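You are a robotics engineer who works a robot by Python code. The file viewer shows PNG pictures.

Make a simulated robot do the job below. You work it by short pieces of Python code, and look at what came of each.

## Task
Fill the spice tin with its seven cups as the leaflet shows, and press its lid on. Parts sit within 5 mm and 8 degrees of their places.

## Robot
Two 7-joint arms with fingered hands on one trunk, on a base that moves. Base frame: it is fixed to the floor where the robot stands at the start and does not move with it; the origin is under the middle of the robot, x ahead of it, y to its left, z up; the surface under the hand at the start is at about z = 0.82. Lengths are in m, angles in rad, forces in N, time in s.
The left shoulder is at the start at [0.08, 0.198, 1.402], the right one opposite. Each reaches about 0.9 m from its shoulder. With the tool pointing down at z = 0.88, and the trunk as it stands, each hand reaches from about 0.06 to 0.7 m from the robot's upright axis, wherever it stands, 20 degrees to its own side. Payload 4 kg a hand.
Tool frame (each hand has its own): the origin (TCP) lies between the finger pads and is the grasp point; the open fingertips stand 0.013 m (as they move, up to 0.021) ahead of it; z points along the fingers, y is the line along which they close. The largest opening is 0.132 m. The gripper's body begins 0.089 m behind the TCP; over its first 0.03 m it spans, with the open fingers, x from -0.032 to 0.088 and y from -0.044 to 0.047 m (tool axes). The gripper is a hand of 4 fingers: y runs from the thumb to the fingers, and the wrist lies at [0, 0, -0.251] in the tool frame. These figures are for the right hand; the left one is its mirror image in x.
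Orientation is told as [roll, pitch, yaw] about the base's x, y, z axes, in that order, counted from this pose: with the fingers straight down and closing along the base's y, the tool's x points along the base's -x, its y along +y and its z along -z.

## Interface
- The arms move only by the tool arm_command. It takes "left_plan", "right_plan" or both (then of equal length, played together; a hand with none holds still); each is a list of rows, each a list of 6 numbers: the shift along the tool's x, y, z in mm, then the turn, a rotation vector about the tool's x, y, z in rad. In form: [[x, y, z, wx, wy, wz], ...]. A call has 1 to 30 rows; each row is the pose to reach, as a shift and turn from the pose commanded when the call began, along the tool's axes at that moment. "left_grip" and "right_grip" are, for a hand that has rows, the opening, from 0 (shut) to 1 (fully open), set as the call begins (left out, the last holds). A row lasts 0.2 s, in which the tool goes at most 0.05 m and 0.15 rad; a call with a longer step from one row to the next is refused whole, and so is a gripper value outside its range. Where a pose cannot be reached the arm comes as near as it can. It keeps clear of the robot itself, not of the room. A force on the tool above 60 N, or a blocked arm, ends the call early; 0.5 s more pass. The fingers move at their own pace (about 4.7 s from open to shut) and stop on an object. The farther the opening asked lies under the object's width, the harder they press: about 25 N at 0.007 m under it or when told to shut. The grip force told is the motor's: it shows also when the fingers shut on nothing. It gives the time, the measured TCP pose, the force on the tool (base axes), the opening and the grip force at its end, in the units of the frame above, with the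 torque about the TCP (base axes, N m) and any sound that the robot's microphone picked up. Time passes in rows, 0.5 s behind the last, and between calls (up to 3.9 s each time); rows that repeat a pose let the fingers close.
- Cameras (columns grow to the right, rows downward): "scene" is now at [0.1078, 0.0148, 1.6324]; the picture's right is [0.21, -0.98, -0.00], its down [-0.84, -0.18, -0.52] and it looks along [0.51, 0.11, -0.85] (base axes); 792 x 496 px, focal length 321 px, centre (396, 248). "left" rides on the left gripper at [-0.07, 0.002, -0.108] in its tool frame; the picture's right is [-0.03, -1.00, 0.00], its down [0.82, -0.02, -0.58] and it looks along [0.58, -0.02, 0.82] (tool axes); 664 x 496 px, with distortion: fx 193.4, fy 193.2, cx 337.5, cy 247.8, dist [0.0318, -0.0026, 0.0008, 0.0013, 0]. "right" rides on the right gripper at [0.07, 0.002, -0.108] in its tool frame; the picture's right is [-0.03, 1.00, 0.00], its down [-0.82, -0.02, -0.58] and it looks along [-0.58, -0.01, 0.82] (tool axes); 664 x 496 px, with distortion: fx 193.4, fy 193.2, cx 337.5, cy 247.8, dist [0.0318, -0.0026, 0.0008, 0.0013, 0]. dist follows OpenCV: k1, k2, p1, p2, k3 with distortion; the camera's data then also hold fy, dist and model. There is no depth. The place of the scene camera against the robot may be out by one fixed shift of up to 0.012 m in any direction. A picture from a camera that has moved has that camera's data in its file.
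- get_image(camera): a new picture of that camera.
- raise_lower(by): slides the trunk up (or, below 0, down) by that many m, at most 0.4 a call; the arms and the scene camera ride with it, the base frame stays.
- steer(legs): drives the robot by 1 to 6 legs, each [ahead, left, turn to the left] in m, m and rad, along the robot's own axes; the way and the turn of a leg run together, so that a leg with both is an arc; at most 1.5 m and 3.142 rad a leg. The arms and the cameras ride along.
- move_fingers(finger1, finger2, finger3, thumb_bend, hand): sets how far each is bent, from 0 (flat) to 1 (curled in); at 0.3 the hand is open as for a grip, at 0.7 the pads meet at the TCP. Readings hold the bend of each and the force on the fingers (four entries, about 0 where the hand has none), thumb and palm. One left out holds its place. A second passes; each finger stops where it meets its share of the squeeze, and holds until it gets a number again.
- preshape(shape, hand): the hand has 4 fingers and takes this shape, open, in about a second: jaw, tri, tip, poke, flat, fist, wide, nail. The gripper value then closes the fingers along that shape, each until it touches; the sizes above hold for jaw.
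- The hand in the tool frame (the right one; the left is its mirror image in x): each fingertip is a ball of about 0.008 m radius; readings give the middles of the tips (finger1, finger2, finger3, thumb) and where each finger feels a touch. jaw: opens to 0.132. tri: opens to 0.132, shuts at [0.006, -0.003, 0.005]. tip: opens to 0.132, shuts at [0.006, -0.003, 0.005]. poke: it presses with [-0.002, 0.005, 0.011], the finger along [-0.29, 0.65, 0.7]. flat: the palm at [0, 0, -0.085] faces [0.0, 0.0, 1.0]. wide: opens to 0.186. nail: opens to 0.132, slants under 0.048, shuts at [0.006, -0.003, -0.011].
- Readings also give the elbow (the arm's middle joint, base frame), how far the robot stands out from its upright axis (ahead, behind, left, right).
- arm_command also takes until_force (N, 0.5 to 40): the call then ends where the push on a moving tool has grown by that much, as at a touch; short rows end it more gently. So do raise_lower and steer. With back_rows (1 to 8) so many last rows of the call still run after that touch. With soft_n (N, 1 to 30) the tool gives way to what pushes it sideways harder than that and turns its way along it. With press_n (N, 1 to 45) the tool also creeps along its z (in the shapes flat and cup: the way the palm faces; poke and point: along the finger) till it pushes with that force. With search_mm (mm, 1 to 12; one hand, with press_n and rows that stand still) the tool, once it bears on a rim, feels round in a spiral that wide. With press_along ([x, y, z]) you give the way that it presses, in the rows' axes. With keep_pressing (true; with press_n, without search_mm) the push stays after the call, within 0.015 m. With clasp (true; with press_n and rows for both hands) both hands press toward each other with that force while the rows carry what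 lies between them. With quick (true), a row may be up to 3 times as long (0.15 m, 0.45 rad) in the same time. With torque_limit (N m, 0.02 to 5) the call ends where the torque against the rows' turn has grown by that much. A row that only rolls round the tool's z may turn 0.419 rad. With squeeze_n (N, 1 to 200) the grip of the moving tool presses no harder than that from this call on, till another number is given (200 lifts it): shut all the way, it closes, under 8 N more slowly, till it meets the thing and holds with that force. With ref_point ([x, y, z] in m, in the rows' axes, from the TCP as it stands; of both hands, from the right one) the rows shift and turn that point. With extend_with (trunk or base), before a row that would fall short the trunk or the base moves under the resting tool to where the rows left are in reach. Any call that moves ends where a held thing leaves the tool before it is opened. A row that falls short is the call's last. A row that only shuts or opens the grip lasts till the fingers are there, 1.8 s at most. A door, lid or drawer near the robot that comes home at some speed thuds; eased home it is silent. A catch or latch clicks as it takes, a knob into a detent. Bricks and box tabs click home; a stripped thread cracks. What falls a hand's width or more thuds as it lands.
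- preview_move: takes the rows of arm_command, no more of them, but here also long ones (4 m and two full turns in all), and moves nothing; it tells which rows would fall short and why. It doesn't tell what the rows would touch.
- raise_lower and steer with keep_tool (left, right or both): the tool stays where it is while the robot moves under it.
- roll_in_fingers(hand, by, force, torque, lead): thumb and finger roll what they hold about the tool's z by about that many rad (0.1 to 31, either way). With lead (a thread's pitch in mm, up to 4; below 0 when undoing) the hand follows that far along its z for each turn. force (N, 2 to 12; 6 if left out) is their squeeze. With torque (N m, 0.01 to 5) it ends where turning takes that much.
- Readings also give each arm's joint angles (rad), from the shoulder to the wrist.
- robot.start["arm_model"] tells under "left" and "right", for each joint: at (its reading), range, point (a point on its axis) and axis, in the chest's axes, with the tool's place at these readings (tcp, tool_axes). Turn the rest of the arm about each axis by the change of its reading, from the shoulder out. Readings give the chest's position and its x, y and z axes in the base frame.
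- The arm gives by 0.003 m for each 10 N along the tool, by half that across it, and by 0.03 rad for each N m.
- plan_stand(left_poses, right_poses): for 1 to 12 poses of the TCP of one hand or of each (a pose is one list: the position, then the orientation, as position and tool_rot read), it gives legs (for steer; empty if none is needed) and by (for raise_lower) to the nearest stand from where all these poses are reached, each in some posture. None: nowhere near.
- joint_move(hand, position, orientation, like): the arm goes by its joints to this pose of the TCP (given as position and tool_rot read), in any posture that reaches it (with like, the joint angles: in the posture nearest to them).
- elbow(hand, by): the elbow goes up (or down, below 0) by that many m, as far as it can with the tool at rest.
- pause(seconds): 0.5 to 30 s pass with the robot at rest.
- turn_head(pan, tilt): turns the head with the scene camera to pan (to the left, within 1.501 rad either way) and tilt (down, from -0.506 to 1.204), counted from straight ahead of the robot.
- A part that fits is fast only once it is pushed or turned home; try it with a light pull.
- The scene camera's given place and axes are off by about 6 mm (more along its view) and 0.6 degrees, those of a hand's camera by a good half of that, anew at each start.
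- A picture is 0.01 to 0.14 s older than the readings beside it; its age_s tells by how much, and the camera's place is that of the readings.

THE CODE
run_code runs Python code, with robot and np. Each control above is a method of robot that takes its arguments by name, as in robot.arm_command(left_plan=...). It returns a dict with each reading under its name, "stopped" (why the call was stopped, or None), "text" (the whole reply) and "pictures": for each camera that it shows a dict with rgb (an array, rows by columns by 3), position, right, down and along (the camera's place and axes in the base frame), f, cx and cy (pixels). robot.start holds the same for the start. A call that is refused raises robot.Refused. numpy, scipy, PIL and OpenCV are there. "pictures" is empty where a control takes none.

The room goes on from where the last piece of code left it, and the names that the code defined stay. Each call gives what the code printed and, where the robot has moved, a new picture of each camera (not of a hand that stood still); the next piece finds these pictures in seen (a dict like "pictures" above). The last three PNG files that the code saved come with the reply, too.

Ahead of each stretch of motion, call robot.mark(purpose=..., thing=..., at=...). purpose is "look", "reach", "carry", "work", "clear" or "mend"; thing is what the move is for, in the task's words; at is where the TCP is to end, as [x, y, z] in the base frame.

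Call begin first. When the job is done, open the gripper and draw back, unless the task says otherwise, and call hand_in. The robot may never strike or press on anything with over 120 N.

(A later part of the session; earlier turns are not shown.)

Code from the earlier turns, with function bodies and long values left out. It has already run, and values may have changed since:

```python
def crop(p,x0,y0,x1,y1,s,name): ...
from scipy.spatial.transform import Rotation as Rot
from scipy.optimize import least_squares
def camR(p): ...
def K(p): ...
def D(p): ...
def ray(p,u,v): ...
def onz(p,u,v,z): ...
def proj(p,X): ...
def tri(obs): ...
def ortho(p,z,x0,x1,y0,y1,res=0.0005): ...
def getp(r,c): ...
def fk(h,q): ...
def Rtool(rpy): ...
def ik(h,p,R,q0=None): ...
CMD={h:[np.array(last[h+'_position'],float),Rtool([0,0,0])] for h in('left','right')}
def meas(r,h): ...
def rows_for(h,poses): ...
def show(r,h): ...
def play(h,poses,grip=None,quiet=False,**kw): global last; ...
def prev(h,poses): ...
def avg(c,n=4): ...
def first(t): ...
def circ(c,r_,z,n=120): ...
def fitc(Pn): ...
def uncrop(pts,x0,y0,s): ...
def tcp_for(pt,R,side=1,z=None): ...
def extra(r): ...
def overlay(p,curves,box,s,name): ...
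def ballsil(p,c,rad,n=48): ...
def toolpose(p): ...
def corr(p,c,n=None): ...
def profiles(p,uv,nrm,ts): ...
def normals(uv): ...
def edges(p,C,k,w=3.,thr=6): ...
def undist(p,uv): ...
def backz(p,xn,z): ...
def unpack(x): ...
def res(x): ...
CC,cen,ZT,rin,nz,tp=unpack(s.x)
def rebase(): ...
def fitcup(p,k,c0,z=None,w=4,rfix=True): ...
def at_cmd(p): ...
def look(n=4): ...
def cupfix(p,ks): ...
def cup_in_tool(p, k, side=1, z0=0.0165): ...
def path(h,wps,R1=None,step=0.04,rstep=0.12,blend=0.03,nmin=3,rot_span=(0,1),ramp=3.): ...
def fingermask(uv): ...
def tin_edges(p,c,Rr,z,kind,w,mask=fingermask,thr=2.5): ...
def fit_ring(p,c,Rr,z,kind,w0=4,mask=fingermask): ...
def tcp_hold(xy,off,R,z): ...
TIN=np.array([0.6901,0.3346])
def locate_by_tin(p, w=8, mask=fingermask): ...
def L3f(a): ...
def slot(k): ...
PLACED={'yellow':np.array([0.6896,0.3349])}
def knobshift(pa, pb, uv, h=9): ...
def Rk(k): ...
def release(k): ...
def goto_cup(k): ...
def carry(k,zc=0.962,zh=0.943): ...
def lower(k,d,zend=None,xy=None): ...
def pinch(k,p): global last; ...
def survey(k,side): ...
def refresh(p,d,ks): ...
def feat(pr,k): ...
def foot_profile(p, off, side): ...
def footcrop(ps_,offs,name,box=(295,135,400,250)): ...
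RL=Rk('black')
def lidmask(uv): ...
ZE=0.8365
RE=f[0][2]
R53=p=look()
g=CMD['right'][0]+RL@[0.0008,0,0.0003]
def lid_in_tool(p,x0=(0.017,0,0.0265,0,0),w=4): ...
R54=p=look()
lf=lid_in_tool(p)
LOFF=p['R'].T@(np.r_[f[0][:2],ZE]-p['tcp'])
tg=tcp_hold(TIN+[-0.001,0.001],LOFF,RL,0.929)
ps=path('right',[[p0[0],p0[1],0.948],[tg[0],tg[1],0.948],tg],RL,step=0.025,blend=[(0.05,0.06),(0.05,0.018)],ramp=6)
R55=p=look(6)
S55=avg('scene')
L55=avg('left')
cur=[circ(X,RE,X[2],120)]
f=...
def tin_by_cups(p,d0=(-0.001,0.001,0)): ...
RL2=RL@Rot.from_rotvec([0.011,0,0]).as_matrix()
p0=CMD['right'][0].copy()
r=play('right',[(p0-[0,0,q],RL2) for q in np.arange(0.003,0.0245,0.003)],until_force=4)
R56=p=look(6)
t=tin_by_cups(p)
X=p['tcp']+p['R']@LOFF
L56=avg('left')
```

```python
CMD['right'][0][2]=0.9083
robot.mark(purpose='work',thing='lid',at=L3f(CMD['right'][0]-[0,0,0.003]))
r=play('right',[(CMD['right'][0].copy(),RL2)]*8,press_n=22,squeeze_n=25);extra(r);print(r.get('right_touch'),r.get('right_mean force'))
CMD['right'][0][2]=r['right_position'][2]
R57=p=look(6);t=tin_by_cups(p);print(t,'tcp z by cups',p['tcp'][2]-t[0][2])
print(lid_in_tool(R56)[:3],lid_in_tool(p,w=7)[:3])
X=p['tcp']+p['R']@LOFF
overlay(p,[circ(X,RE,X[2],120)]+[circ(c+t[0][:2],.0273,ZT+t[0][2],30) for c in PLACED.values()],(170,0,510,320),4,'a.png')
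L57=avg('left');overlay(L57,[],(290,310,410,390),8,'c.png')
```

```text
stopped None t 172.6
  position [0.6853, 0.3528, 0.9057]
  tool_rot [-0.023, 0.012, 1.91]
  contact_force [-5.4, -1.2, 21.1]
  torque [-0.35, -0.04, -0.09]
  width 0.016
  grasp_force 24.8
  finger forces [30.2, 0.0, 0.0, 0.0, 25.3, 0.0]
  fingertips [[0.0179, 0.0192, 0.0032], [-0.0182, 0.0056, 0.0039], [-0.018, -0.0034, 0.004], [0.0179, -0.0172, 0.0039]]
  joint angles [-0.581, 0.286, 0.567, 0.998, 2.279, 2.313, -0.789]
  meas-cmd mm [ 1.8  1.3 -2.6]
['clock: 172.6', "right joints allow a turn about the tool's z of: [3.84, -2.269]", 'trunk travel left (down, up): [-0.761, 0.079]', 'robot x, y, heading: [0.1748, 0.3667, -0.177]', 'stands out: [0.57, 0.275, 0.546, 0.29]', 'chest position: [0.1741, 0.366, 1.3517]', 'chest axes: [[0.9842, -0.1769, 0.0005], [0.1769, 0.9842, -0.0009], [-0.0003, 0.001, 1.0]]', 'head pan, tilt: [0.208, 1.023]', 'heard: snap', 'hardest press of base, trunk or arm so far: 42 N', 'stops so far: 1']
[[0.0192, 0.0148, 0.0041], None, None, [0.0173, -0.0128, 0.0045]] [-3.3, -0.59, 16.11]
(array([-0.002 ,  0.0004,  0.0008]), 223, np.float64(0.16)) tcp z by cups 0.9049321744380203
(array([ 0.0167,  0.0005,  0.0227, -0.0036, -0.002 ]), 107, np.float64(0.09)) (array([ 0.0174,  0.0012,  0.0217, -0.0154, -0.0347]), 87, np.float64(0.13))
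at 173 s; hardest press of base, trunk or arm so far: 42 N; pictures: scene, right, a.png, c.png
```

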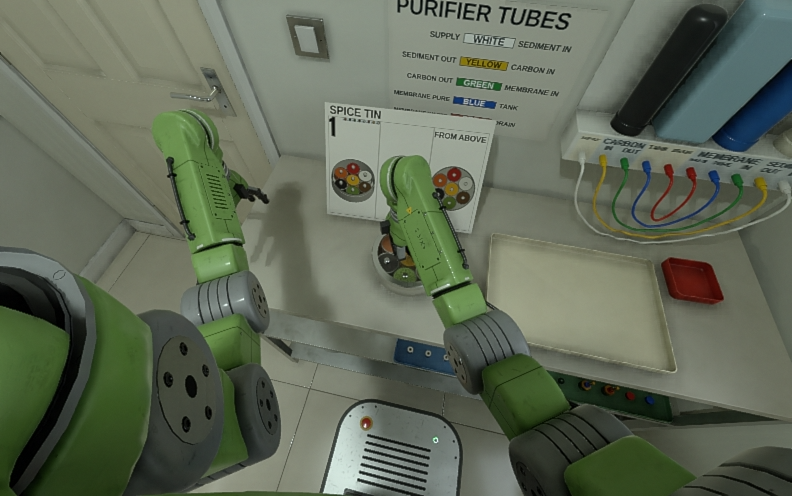

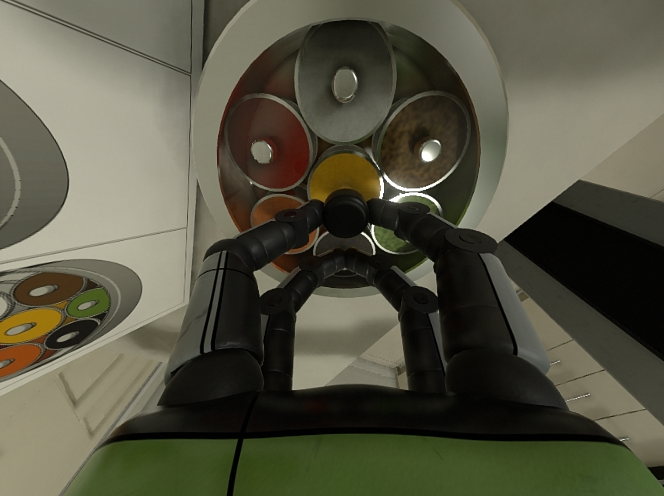

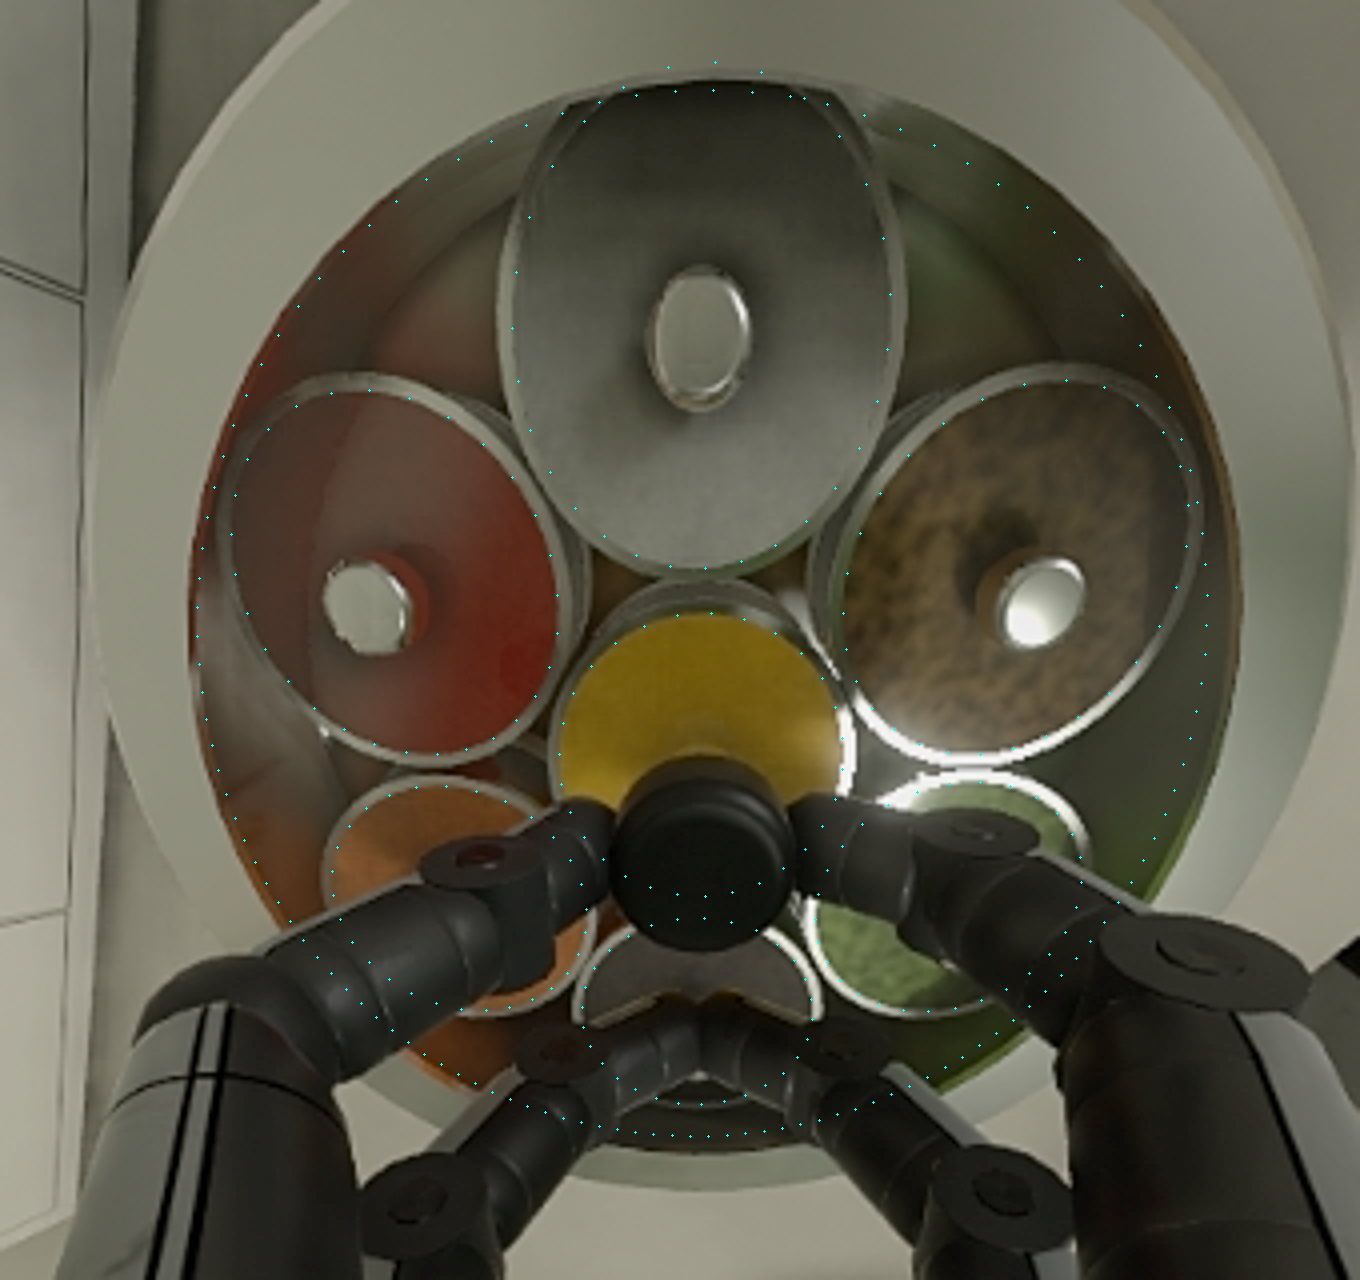

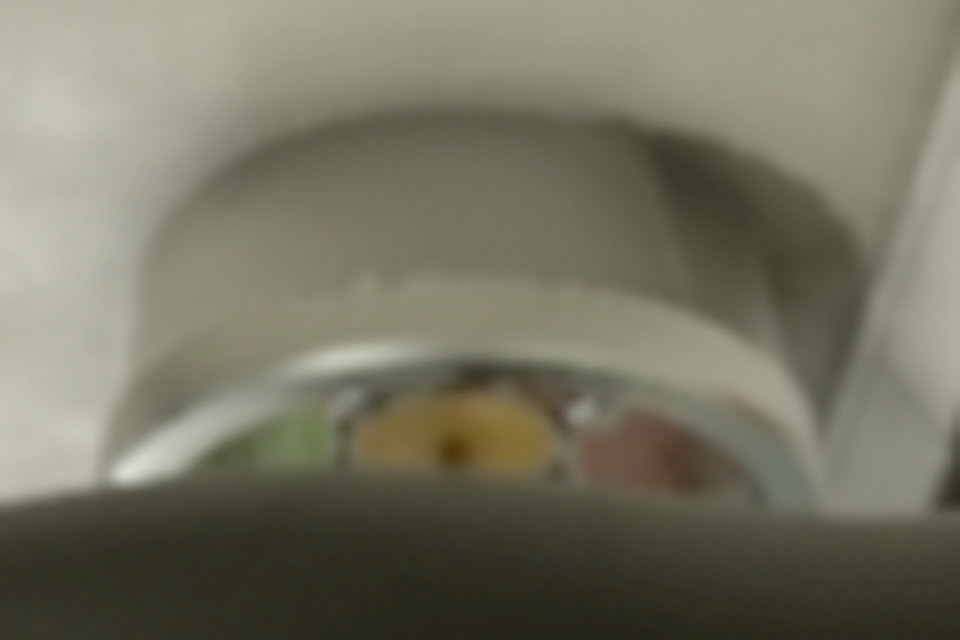

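```python
robot.mark(purpose='work',thing='lid',at=L3f([CMD['right'][0][0],CMD['right'][0][1],0.9075]))
p0=CMD['right'][0].copy();F0=r['right_contact_force'][2]
r=play('right',[(p0+[0,0,q],RL2) for q in(0.0035,0.007)]);F1=r['right_contact_force'][2];print([l for l in r['text'].split('\n') if 'heard' in l])
kz=max((F0-F1)/0.007,2000);dz=float(np.clip((F1+4.5)/kz,0,0.006));print(kz,dz)
if F1>-3.5 and not r['stopped']:
    p0=CMD['right'][0].copy()
    r=play('right',[(p0+[0,0,q*dz],RL2) for q in(0.5,1,1,1)]);print(r.get('right_mean force'),[l for l in r['text'].split('\n') if 'heard' in l])
CMD['right'][0][2]=r['right_position'][2]
R58=p=look(6);t=tin_by_cups(p);print(t,'tcp z by cups',p['tcp'][2]-t[0][2])
L58=avg('left');overlay(L58,[],(290,310,410,390),8,'c.png')
```

```text
stopped None t 173.2
  position [0.6857, 0.3519, 0.9069]
  tool_rot [-0.017, 0.008, 1.912]
  contact_force [-2.2, 1.0, 8.3]
  torque [-0.15, -0.04, -0.04]
  width 0.0159
  grasp_force 24.4
  finger forces [26.8, 0.0, 0.1, 0.1, 24.8, 0.0]
  fingertips [[0.0179, 0.0181, 0.0038], [-0.0182, 0.0056, 0.0039], [-0.018, -0.0034, 0.004], [0.0179, -0.0172, 0.0039]]
  joint angles [-0.579, 0.281, 0.578, 0.998, 2.272, 2.328, -0.803]
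  meas-cmd mm [ 2.2  0.4 -5.8]
[]
2000 0.006
stopped None t 174.1
  position [0.6849, 0.3513, 0.9077]
  tool_rot [-0.012, 0.002, 1.913]
  contact_force [-0.1, 0.4, -2.2]
  torque [0.04, -0.02, 0.0]
  width 0.0156
  grasp_force 25.3
  finger forces [22.2, 0.0, 0.0, 0.1, 22.8, 0.1]
  fingertips [[0.0179, 0.0181, 0.0038], [-0.0182, 0.0056, 0.0039], [-0.018, -0.0034, 0.004], [0.0181, -0.0176, 0.0036]]
  joint angles [-0.578, 0.276, 0.586, 1.0, 2.271, 2.339, -0.812]
  meas-cmd mm [  1.4  -0.2 -11. ]
[-0.06, 0.41, -1.78] []
(array([-0.0014,  0.0009,  0.0008]), 210, np.float64(0.16)) tcp z by cups 0.906931032200276
at 174 s; hardest press of base, trunk or arm so far: 42 N; pictures: scene, c.png
```

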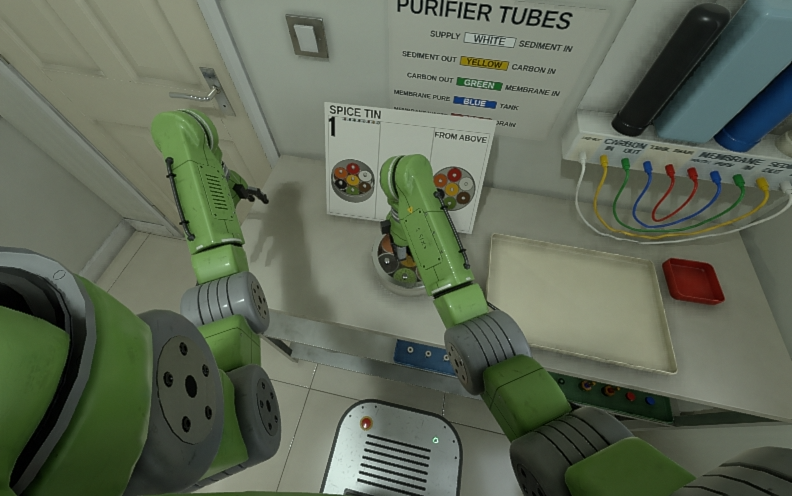

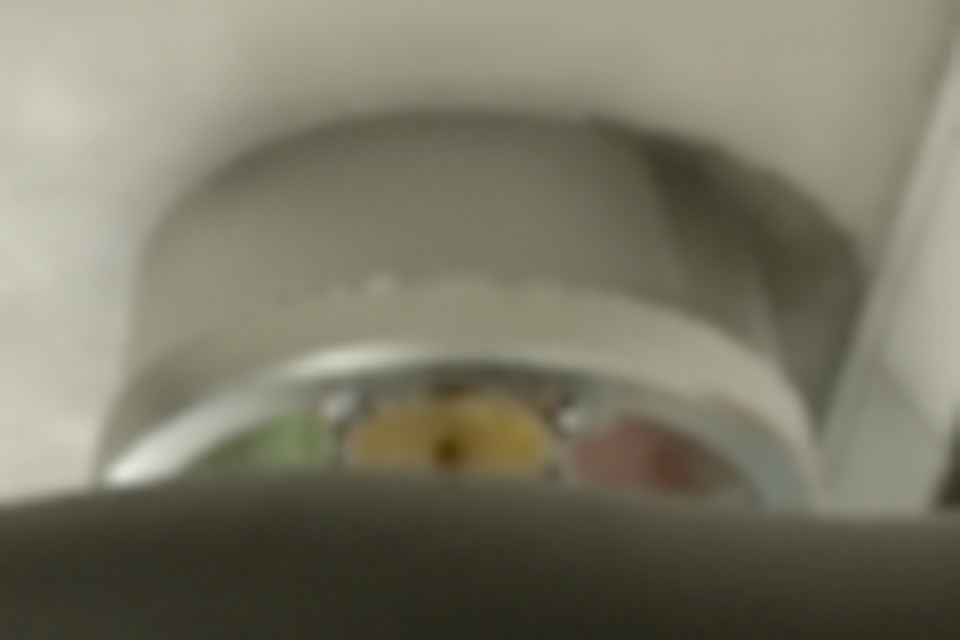

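```python
p0=CMD['right'][0].copy()
r=play('right',[(p0+[0,0,q],RL2) for q in(0.001,0.002,0.002,0.002)]);print(r.get('right_mean force'),[l for l in r['text'].split('\n') if 'heard' in l])
R59=p=look(6);t=tin_by_cups(p);print(t,'tcp z by cups',p['tcp'][2]-t[0][2])
```

```text
stopped None t 175.0
  position [0.6849, 0.351, 0.908]
  tool_rot [-0.015, -0.001, 1.914]
  contact_force [1.2, 1.2, -5.5]
  torque [0.1, 0.04, -0.01]
  width 0.0152
  grasp_force 25.2
  finger forces [21.3, 0.0, 0.0, 0.1, 22.7, 0.0]
  fingertips [[0.0184, 0.0177, 0.0038], [-0.0182, 0.0056, 0.0039], [-0.018, -0.0034, 0.004], [0.0171, -0.0181, 0.0056]]
  joint angles [-0.576, 0.269, 0.592, 1.004, 2.269, 2.346, -0.817]
  meas-cmd mm [ 1.4 -0.5 -1.7]
[1.05, 1.36, -6.17] []
(array([-0.0012,  0.001 ,  0.0024]), 214, np.float64(0.15)) tcp z by cups 0.9073456214400165
at 175 s; hardest press of base, trunk or arm so far: 42 N; pictures: scene
```

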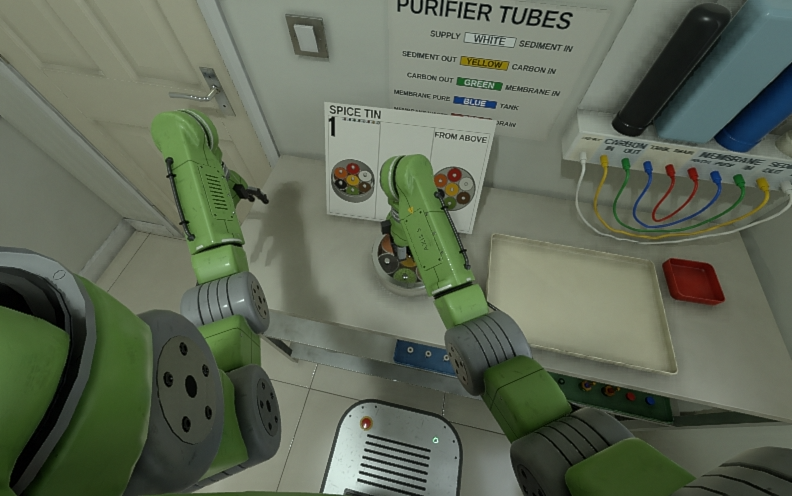

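```python
end=[0.62,0.08,0.99]
robot.mark(purpose='clear',thing='lid',at=end)
p0=CMD['right'][0]-[0,0,0.0027]
r=play('right',[(p0,RL2)]*5,grip=0.34,quiet=True);print(r['stopped'],r['right_width'],r['right_finger forces'],r['right_contact_force'],[l for l in r['text'].split('\n') if 'heard' in l])
R60=p=look(6);t=tin_by_cups(p);print(t)
for j,c in PLACED.items():
    try: f=fitcup(p,j,c+t[0][:2],ZT+t[0][2],w=2);print(j,((f[0][:2]-c-t[0][:2])*1000).round(1),f[1:])
    except Exception as e: print(j,'not seen')
lf=lid_in_tool(p,(0.017,0.0005,0.0225,0,0),w=5);print('lid',lf[:3],'centre vs tin mm',((lf[3].mean(0)[:2]-TIN-t[0][:2])*1000).round(1),'z range',np.ptp(lf[3][:,2]))
assert max(r['right_finger forces'])<0.5 and r['right_width']>0.036
ps=path('right',[[p0[0],p0[1],0.97],end],RL,step=0.04,blend=[(0.035,0.08)],ramp=3)
t=prev('right',ps);assert t.startswith('every'),t
r=play('right',ps,grip=1.0);extra(r)
S61=avg('scene',6);overlay(S61,[],(365,150,485,302),8,'a.png')
overlay(avg('left'),[],(290,310,410,390),8,'b.png')
overlay(avg('right'),[],(150,230,400,390),5,'c.png')
```

```text
None 0.0454 [0.1, 0.0, 0.1, 0.0, 0.0, 0.0] [0.7, -1.3, 0.2] []
(array([-0.0014,  0.0012,  0.0001]), 242, np.float64(0.15))
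yellow [0. 0.] (68, np.float64(0.1))
red [0. 0.] (54, np.float64(0.11))
green [-0.  -0.1] (34, np.float64(0.14))
orange [ 0. -0.] (51, np.float64(0.11))
brown [-0.2  0. ] (43, np.float64(0.21))
white [ 0.  -0.1] (28, np.float64(0.13))
black [-0.1  0. ] (76, np.float64(0.13))
lid (array([ 0.0165,  0.001 ,  0.0219, -0.0106,  0.0014]), 123, np.float64(0.12)) centre vs tin mm [-0.2 -0.1] z range 0.0009971510245548876
stopped None t 179.5
  position [0.6213, 0.0788, 0.9901]
  tool_rot [-0.002, 0.002, 1.913]
  contact_force [0.1, -0.2, 0.5]
  torque [-0.03, -0.03, 0.02]
  width 0.1321
  grasp_force 0.1
  finger forces [0.1, 0.1, 0.0, 0.0, 0.0, 0.0]
  fingertips [[0.0183, 0.0733, 0.0043], [-0.0179, 0.0743, 0.0066], [-0.0176, -0.0749, 0.0065], [0.0184, -0.0733, 0.0055]]
  joint angles [0.012, -0.293, 1.363, 0.951, 1.981, 2.714, -1.693]
  meas-cmd mm [ 1.3 -1.2  0.1]
['clock: 179.5', "right joints allow a turn about the tool's z of: [4.712, -1.396]", 'trunk travel left (down, up): [-0.761, 0.079]', 'robot x, y, heading: [0.1749, 0.3667, -0.177]', 'stands out: [0.575, 0.275, 0.546, 0.29]', 'chest position: [0.1775, 0.3649, 1.3516]', 'chest axes: [[0.9842, -0.177, -0.0022], [0.177, 0.9842, -0.0007], [0.0023, 0.0004, 1.0]]', 'head pan, tilt: [0.208, 1.023]', 'hardest press of base, trunk or arm so far: 42 N', 'stops so far: 1']
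at 179 s; hardest press of base, trunk or arm so far: 42 N; pictures: scene, right, a.png, b.png, c.png
```

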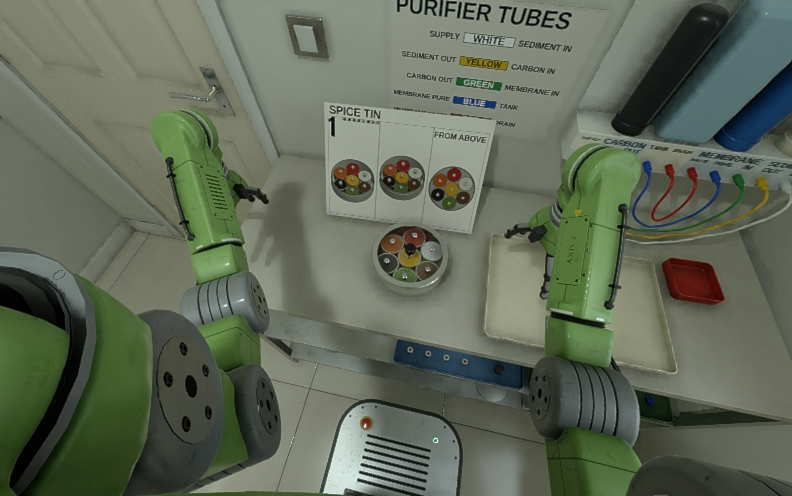

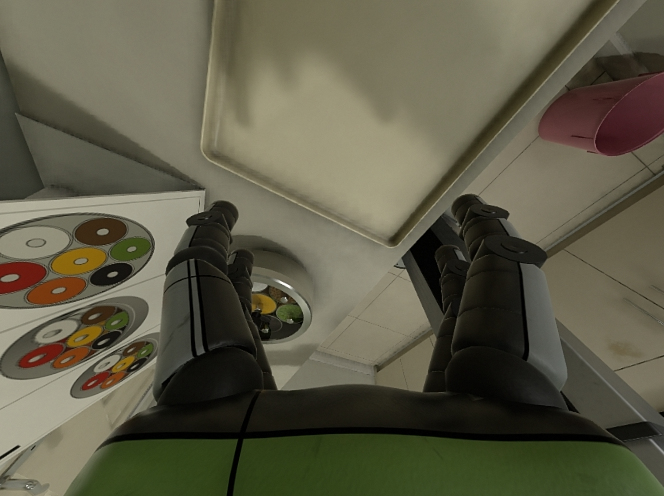

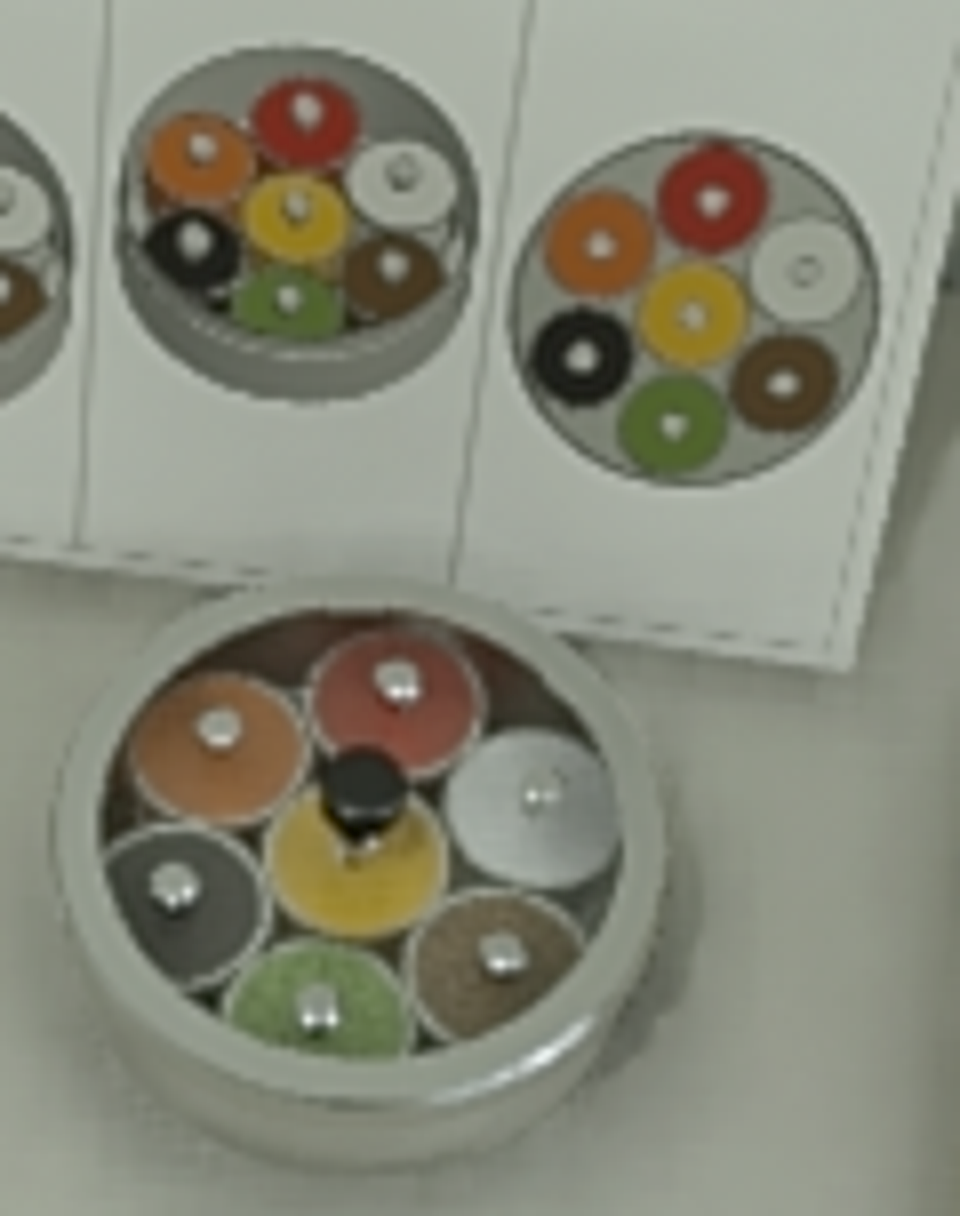

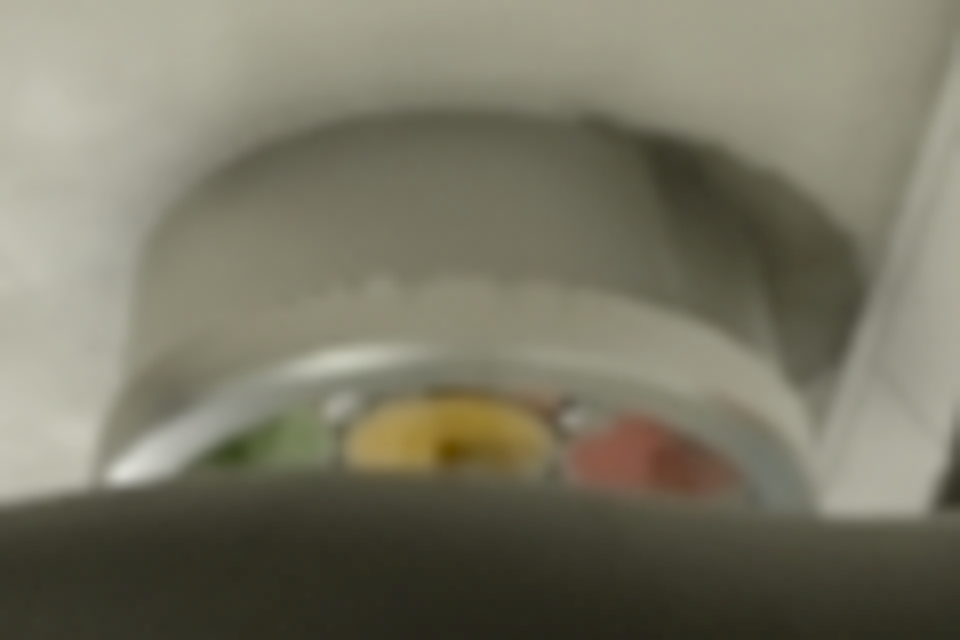

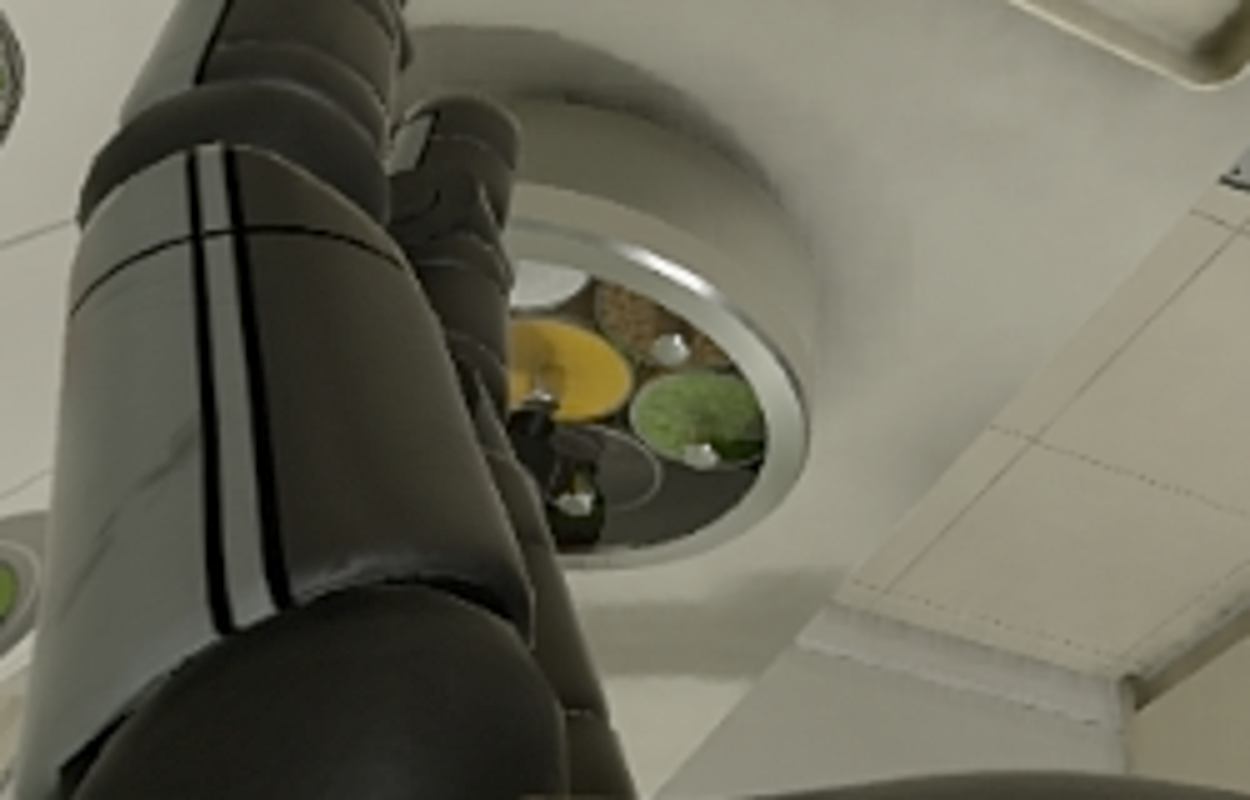

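Request:
hand_in()

```text
Handed in.
```

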